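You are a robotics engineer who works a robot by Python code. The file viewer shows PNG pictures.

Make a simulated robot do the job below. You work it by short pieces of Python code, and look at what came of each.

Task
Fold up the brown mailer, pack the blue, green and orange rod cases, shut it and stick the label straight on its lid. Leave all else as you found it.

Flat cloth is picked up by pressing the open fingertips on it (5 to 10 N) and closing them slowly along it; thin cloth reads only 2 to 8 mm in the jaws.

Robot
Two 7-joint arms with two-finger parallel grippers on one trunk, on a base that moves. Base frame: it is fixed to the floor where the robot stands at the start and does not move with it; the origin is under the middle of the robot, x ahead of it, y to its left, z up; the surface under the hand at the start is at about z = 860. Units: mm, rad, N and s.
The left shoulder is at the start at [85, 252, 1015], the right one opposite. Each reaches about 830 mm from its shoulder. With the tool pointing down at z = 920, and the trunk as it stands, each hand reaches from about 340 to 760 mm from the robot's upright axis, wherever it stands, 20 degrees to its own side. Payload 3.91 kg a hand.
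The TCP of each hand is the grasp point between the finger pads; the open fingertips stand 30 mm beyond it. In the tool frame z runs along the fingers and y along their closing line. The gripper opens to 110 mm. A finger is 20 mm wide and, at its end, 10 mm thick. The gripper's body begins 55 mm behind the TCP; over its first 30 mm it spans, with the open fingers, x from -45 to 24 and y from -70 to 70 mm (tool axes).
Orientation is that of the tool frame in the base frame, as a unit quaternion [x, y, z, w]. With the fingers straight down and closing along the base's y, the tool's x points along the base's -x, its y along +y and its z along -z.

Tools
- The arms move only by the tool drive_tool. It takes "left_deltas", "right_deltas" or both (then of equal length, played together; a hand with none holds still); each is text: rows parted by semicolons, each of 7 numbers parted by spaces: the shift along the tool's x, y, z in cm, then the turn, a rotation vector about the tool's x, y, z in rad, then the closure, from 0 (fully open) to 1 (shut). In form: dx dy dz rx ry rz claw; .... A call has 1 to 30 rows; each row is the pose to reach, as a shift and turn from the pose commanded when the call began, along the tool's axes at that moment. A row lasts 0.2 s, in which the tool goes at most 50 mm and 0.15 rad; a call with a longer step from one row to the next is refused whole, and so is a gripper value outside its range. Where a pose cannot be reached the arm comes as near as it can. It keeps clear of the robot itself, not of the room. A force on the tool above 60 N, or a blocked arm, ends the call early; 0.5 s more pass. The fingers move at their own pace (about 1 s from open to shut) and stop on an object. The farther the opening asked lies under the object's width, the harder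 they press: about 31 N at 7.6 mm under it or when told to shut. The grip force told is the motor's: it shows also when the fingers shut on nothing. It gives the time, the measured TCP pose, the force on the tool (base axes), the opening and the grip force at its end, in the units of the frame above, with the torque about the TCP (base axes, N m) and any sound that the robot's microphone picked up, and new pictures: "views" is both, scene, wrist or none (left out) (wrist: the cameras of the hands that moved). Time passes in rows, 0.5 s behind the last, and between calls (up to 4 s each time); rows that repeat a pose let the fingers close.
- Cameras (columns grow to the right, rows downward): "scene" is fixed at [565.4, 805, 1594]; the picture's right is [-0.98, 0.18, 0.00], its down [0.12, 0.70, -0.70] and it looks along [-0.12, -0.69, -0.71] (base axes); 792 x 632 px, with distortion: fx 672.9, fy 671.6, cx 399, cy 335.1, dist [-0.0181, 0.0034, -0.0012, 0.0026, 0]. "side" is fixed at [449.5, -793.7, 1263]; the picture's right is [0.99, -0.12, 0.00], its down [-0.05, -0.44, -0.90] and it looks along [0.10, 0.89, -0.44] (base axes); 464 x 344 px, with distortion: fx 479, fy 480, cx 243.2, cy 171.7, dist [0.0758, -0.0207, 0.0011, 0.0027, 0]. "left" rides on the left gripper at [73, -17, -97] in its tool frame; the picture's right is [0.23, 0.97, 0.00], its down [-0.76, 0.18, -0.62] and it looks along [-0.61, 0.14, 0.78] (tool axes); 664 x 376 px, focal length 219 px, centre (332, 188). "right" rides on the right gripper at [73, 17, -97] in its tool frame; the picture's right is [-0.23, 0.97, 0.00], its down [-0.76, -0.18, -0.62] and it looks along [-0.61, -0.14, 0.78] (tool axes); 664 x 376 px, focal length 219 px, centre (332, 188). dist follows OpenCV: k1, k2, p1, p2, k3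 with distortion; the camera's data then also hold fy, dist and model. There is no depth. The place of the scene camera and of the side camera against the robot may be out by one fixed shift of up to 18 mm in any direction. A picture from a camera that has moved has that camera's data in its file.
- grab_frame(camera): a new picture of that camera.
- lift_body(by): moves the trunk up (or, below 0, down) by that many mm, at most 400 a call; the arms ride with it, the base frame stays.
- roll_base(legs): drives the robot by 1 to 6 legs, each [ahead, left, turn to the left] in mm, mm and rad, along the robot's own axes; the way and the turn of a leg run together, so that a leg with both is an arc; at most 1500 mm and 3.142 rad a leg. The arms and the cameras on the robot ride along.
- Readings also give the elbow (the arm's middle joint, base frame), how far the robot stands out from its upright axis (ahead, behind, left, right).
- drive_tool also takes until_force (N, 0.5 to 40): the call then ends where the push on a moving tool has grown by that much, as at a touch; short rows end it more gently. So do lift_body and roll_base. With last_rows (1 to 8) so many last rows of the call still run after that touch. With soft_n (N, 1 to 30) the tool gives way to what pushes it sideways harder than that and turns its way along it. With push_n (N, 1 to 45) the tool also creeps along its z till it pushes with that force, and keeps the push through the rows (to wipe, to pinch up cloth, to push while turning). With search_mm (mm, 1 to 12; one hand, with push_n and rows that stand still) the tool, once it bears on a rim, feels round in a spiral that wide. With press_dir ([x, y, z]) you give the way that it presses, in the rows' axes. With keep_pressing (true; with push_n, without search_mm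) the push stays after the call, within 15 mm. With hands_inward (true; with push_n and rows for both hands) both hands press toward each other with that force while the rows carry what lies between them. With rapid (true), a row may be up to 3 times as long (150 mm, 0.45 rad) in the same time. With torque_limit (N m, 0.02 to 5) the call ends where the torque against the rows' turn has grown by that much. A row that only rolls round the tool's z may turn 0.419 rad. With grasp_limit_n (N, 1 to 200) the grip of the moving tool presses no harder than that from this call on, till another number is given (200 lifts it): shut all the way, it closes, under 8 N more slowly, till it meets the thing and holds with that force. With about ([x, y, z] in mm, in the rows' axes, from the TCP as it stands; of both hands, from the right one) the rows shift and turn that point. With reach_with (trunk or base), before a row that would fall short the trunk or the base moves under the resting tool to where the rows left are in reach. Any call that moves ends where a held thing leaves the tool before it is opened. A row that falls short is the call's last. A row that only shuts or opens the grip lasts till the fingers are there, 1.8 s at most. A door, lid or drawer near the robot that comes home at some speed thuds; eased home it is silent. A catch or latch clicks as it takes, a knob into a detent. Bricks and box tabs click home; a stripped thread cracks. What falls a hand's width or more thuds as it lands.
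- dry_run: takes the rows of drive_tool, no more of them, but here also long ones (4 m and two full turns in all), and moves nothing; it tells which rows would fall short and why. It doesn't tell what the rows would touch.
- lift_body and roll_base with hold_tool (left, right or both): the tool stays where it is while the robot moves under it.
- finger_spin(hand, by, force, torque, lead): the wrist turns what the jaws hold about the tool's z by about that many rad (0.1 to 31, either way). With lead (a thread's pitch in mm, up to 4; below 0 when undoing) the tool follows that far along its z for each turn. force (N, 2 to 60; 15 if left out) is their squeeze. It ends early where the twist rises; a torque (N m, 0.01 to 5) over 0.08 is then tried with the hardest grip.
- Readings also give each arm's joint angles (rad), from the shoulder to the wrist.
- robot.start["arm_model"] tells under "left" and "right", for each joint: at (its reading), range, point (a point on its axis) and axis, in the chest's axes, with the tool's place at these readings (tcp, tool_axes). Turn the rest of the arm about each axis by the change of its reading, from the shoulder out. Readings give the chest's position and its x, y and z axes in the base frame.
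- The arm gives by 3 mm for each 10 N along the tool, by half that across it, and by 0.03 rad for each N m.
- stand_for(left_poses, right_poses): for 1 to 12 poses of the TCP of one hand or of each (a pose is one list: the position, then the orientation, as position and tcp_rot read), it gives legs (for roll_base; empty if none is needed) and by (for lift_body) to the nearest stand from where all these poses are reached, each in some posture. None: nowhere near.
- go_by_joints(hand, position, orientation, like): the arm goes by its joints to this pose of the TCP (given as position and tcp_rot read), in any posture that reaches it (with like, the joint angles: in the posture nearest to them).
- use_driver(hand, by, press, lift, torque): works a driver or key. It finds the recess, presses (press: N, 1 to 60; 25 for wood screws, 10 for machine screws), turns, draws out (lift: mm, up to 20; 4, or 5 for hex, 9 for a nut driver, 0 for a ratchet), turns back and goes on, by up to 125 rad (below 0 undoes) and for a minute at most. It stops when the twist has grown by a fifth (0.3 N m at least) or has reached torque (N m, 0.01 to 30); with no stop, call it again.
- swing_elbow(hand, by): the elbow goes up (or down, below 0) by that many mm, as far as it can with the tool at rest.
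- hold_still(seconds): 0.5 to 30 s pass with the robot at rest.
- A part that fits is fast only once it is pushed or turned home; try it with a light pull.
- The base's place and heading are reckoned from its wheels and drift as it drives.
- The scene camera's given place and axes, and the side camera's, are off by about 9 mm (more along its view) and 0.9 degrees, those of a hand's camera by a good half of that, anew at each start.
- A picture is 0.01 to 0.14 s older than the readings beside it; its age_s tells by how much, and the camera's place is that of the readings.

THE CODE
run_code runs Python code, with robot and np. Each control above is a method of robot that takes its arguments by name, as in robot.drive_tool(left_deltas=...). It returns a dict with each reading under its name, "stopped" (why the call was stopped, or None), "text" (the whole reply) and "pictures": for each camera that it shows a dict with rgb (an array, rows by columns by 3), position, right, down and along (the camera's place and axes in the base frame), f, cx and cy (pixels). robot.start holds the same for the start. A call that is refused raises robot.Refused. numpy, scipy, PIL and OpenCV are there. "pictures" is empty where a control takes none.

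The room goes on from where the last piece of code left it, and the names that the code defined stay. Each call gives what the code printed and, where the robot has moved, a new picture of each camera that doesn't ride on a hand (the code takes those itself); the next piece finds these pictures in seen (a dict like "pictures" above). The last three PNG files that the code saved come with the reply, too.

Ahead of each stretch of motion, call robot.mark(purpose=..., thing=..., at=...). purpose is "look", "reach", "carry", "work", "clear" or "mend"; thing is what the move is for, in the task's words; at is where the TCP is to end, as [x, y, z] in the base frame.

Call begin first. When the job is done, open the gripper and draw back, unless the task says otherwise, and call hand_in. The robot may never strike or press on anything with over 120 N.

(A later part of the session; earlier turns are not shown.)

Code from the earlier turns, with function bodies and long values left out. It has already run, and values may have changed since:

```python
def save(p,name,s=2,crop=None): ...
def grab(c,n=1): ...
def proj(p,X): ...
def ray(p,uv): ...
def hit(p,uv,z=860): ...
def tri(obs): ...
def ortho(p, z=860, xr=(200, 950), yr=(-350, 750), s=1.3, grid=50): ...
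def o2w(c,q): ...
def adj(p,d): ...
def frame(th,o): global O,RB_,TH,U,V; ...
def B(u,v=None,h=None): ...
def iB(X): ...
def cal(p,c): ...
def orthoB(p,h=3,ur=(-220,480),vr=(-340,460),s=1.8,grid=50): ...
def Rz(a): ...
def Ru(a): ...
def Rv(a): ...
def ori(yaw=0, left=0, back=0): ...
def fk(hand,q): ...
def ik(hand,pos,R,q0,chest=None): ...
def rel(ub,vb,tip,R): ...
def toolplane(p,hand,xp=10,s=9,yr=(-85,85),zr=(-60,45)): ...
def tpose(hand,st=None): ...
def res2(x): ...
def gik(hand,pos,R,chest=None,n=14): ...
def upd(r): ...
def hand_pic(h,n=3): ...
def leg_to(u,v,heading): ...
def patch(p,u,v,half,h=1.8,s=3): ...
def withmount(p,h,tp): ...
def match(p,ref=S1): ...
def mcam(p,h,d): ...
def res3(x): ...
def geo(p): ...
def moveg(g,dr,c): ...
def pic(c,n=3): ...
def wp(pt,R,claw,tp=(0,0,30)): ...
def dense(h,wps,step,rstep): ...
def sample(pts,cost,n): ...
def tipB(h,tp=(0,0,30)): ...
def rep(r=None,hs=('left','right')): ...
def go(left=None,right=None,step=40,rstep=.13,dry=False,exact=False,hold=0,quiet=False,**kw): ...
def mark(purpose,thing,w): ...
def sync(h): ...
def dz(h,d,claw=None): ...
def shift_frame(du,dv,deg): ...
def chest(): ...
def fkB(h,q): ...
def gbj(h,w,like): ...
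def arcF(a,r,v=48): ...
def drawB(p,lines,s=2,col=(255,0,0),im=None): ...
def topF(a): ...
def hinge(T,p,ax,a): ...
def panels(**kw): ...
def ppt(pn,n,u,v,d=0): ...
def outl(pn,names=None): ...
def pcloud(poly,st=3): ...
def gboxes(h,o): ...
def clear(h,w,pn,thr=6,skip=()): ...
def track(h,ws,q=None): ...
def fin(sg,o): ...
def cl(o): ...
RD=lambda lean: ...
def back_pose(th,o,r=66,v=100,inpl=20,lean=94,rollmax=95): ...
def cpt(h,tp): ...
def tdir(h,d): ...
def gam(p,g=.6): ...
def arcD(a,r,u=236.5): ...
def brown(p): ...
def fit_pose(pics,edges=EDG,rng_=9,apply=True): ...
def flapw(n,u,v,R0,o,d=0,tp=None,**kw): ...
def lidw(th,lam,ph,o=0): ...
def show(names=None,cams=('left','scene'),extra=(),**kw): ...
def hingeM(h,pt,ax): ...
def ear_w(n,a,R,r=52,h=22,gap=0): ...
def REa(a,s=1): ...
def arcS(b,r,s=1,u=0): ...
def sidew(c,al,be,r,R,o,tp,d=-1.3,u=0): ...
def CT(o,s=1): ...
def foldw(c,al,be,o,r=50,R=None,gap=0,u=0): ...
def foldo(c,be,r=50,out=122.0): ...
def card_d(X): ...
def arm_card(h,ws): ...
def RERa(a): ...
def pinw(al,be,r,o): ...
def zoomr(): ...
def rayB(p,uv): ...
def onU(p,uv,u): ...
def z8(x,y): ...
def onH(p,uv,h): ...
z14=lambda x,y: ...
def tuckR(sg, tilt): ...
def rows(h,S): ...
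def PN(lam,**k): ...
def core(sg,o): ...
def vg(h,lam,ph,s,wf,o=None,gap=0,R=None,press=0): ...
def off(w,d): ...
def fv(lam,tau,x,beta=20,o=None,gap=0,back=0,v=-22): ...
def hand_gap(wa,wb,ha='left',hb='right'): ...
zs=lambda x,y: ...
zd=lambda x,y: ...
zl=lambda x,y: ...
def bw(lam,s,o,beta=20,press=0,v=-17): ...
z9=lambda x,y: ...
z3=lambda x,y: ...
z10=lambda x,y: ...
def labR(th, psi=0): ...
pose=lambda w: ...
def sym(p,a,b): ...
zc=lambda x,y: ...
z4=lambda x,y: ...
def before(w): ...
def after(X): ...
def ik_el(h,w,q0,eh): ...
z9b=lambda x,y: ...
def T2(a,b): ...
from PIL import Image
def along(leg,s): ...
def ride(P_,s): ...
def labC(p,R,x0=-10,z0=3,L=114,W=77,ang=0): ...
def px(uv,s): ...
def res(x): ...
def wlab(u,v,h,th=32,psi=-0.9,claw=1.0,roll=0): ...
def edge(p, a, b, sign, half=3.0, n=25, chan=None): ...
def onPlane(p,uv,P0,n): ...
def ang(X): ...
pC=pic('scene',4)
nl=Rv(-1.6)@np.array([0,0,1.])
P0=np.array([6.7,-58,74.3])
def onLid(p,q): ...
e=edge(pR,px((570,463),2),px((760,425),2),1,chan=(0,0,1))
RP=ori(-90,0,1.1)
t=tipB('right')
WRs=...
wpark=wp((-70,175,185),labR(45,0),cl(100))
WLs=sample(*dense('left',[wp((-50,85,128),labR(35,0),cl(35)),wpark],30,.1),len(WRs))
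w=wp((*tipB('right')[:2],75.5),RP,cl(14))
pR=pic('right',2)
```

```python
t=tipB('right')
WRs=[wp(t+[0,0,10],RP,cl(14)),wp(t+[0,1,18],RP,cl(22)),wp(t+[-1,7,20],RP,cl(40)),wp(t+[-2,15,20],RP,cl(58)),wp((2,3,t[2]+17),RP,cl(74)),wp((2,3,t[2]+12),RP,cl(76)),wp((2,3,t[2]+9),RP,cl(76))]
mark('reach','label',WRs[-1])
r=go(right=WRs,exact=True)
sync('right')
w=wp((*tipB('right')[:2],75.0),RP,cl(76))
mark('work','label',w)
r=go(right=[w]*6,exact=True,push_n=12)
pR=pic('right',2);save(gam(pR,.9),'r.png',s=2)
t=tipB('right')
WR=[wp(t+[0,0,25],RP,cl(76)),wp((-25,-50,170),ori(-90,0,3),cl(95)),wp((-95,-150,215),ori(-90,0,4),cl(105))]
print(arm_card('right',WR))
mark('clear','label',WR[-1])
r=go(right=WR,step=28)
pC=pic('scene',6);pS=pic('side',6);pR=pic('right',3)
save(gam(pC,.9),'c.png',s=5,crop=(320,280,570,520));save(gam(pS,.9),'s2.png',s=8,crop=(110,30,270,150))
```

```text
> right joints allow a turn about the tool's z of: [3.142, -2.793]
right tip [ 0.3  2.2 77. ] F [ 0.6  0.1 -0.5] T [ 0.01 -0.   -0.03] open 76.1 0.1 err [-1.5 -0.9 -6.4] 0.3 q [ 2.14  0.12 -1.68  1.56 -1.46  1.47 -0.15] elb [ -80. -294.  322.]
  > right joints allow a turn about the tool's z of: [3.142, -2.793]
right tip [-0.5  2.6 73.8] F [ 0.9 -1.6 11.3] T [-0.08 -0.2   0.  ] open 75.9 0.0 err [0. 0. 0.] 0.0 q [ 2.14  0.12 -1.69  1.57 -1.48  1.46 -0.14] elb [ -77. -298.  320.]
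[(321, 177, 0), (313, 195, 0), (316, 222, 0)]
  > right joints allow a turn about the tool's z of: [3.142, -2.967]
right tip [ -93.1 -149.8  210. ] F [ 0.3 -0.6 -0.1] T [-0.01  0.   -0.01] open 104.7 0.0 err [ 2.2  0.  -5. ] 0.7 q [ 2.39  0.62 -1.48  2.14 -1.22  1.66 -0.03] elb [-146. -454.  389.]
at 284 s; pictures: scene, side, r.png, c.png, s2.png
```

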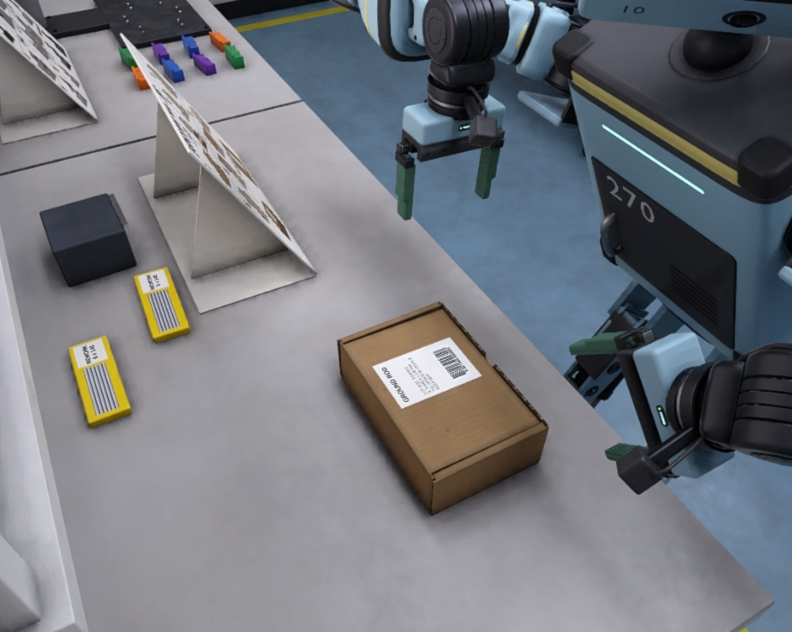

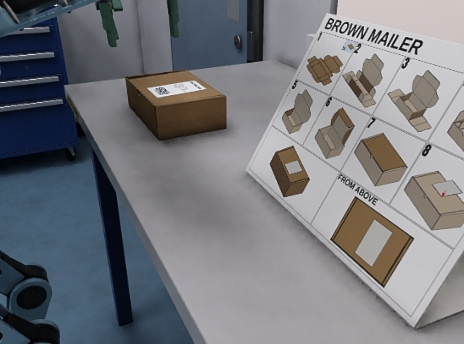

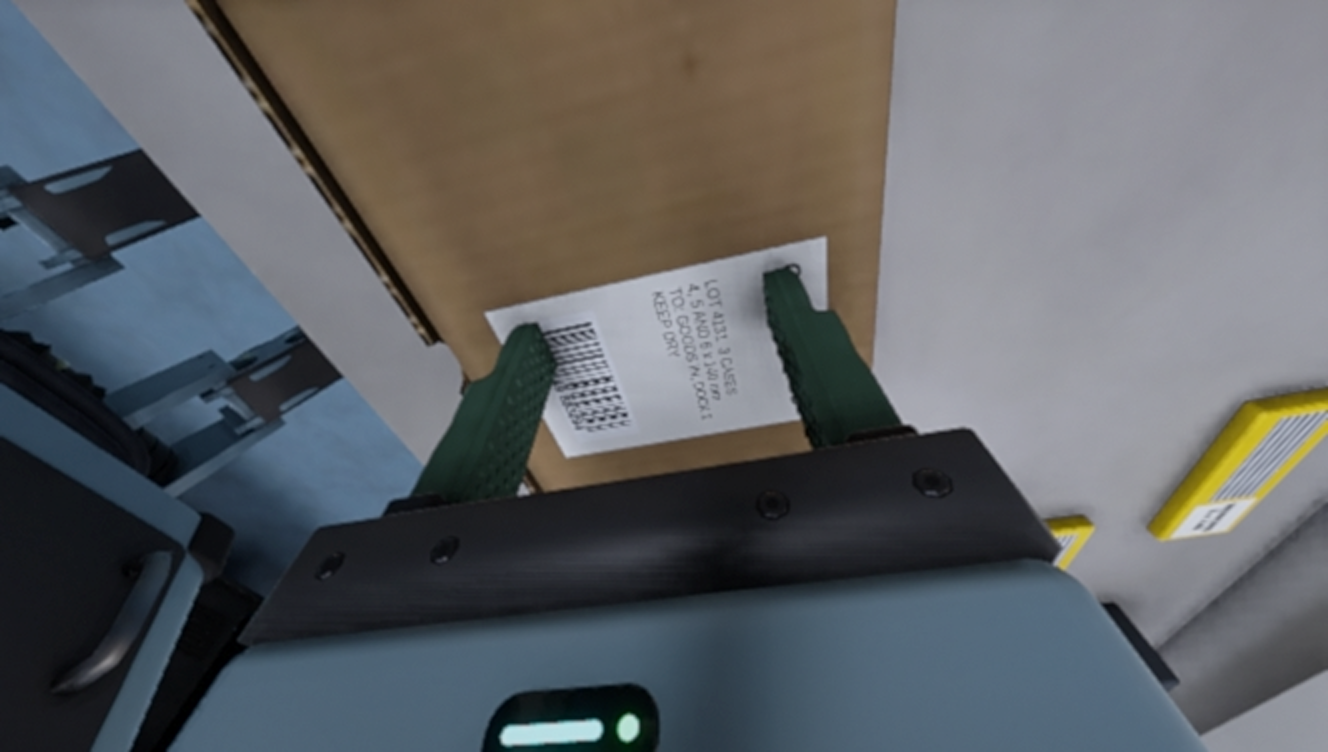

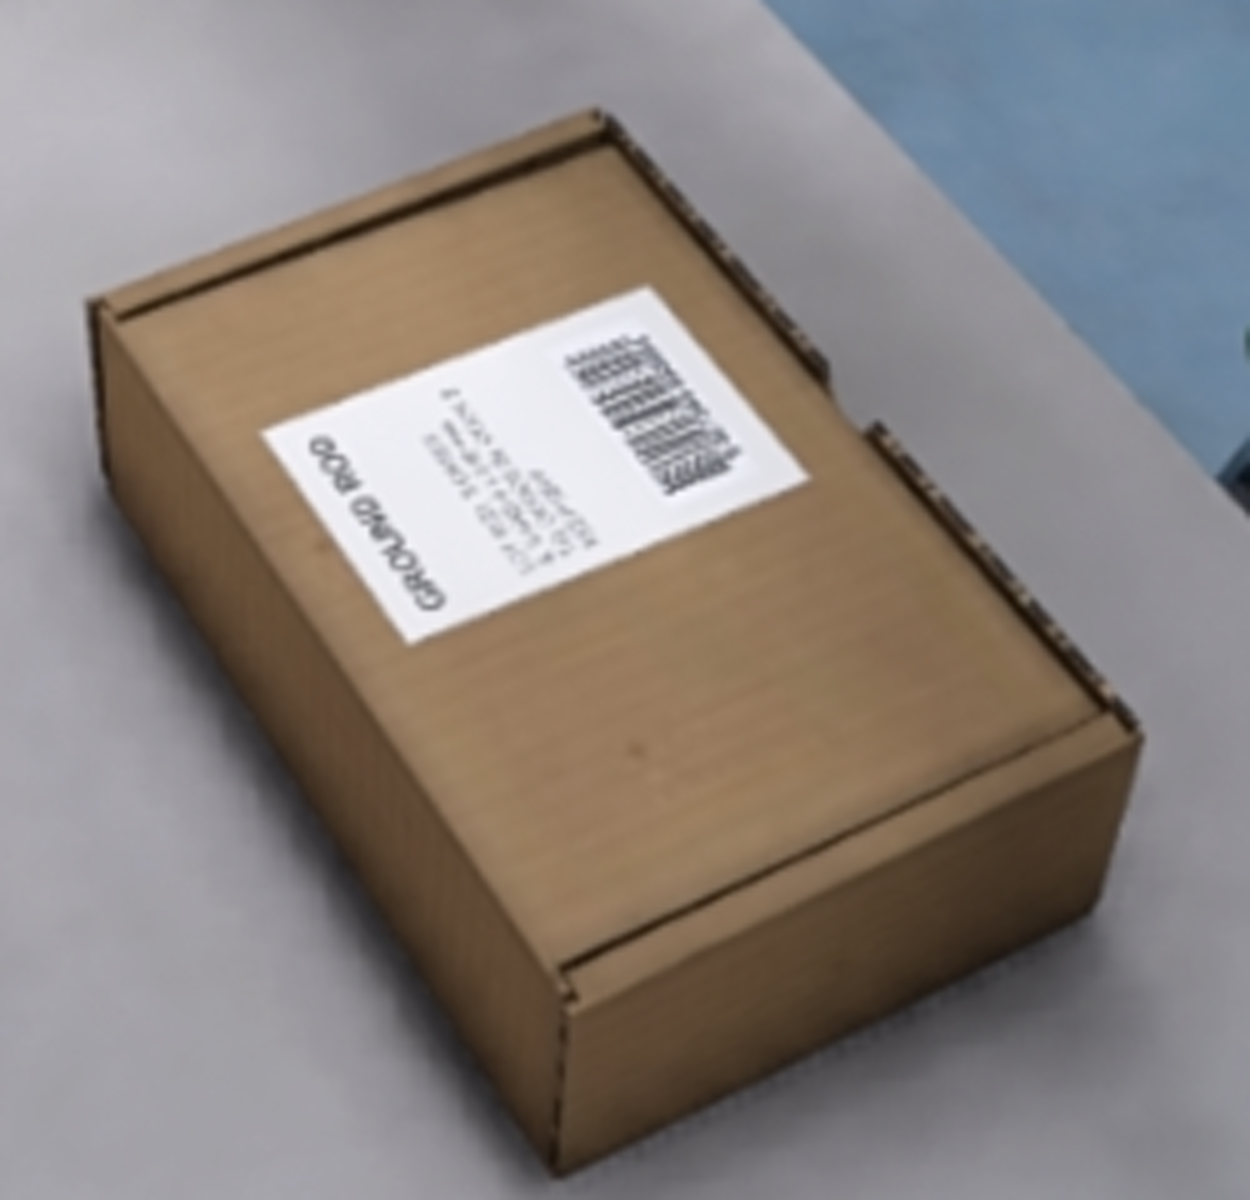

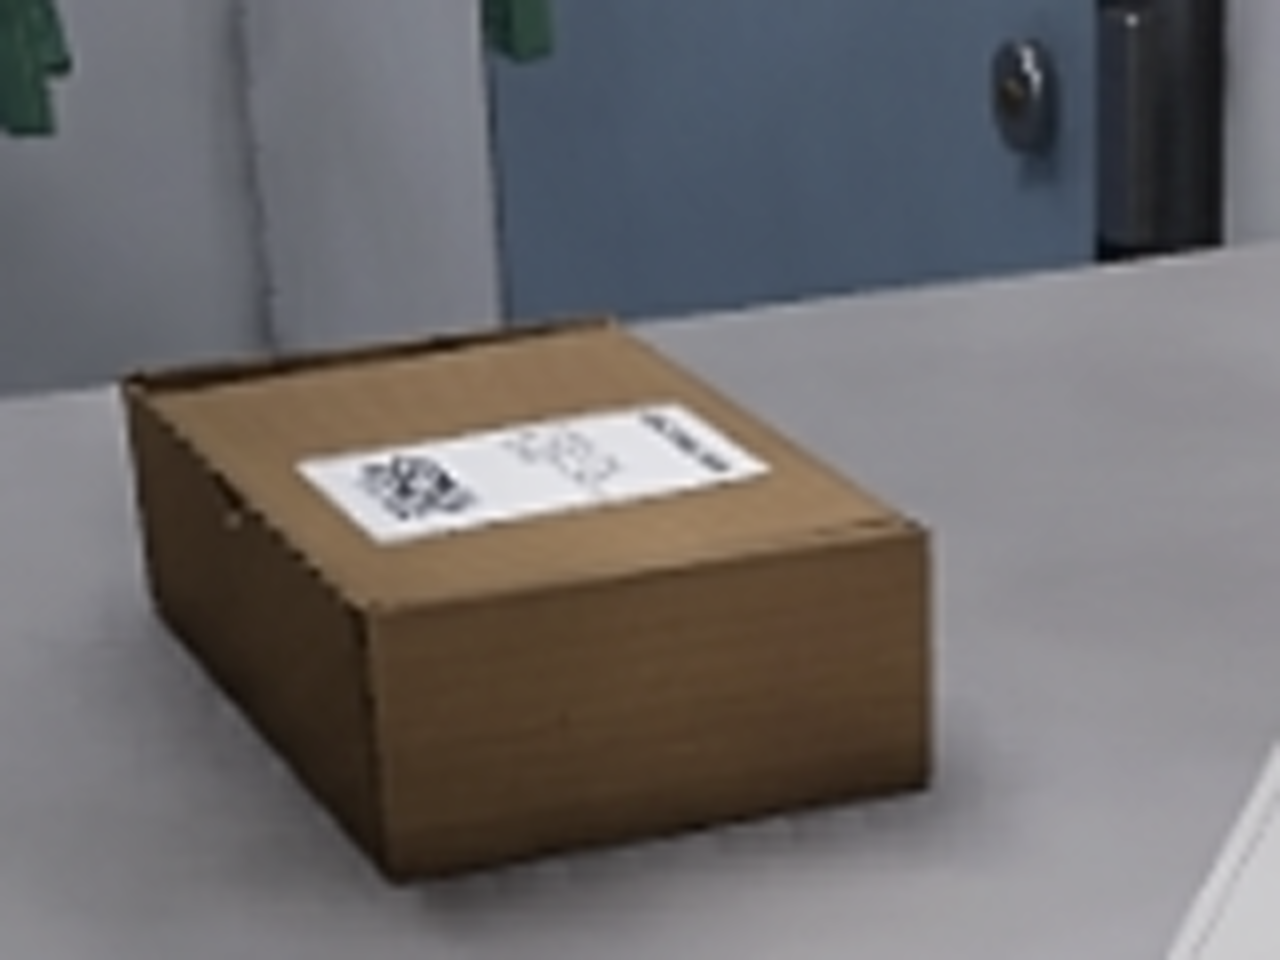

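```python
a=robot.start['pictures']['scene']['rgb'];b=pC['rgb']
Image.fromarray(np.hstack([a,b])).save('cmp.png')
a2=robot.start['pictures']['side']['rgb']
save(np.hstack([a2,pS['rgb']]),'cmp2.png',s=1.6)
```

```text
at 284 s; pictures: cmp.png, cmp2.png
```

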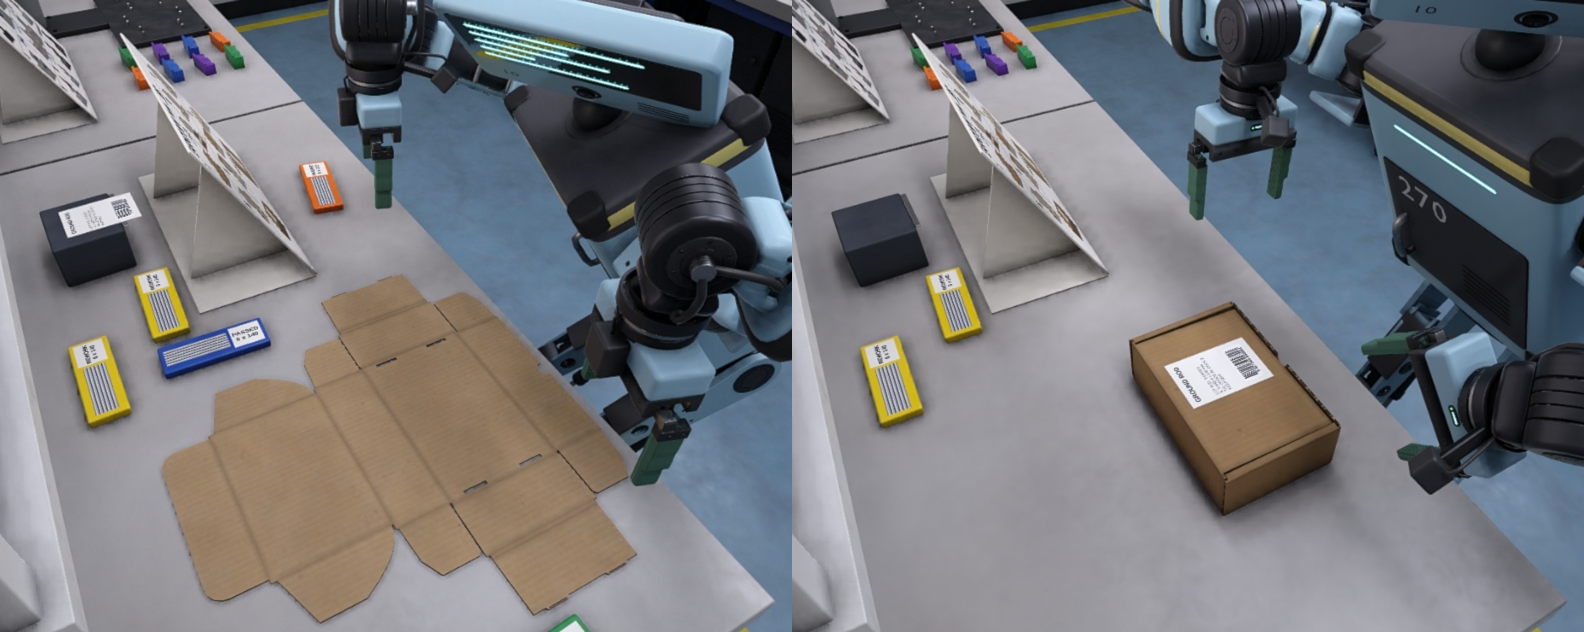

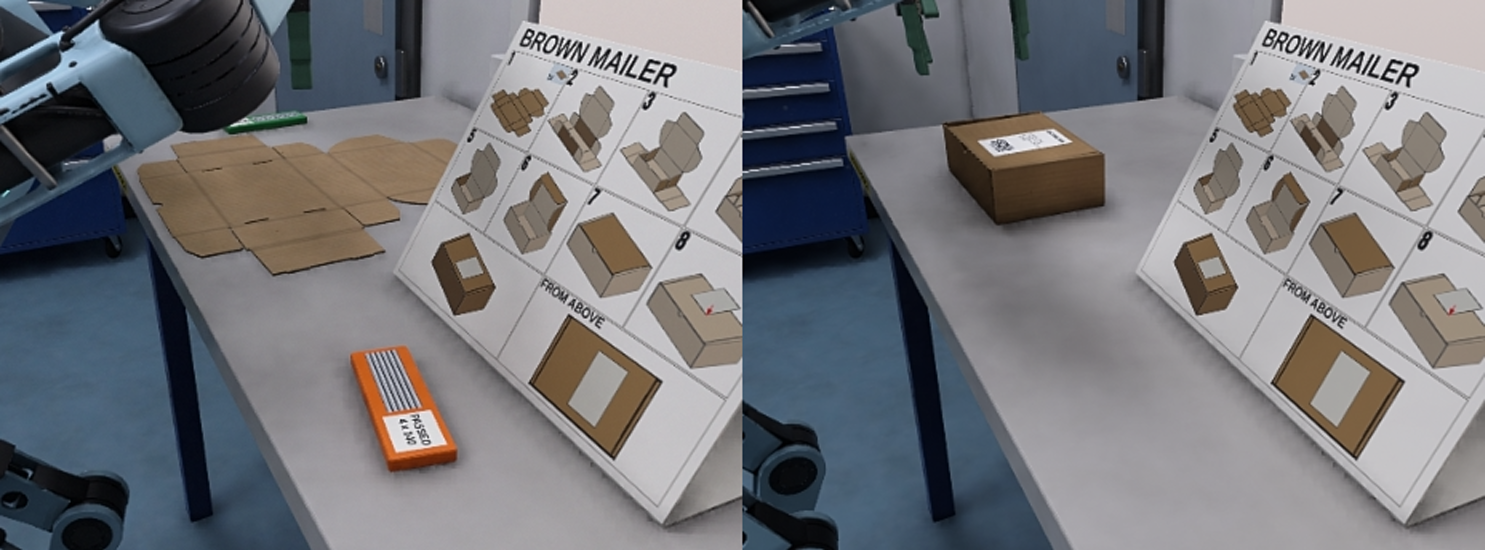

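Request:
hand_in()

```text
Handed in.
```

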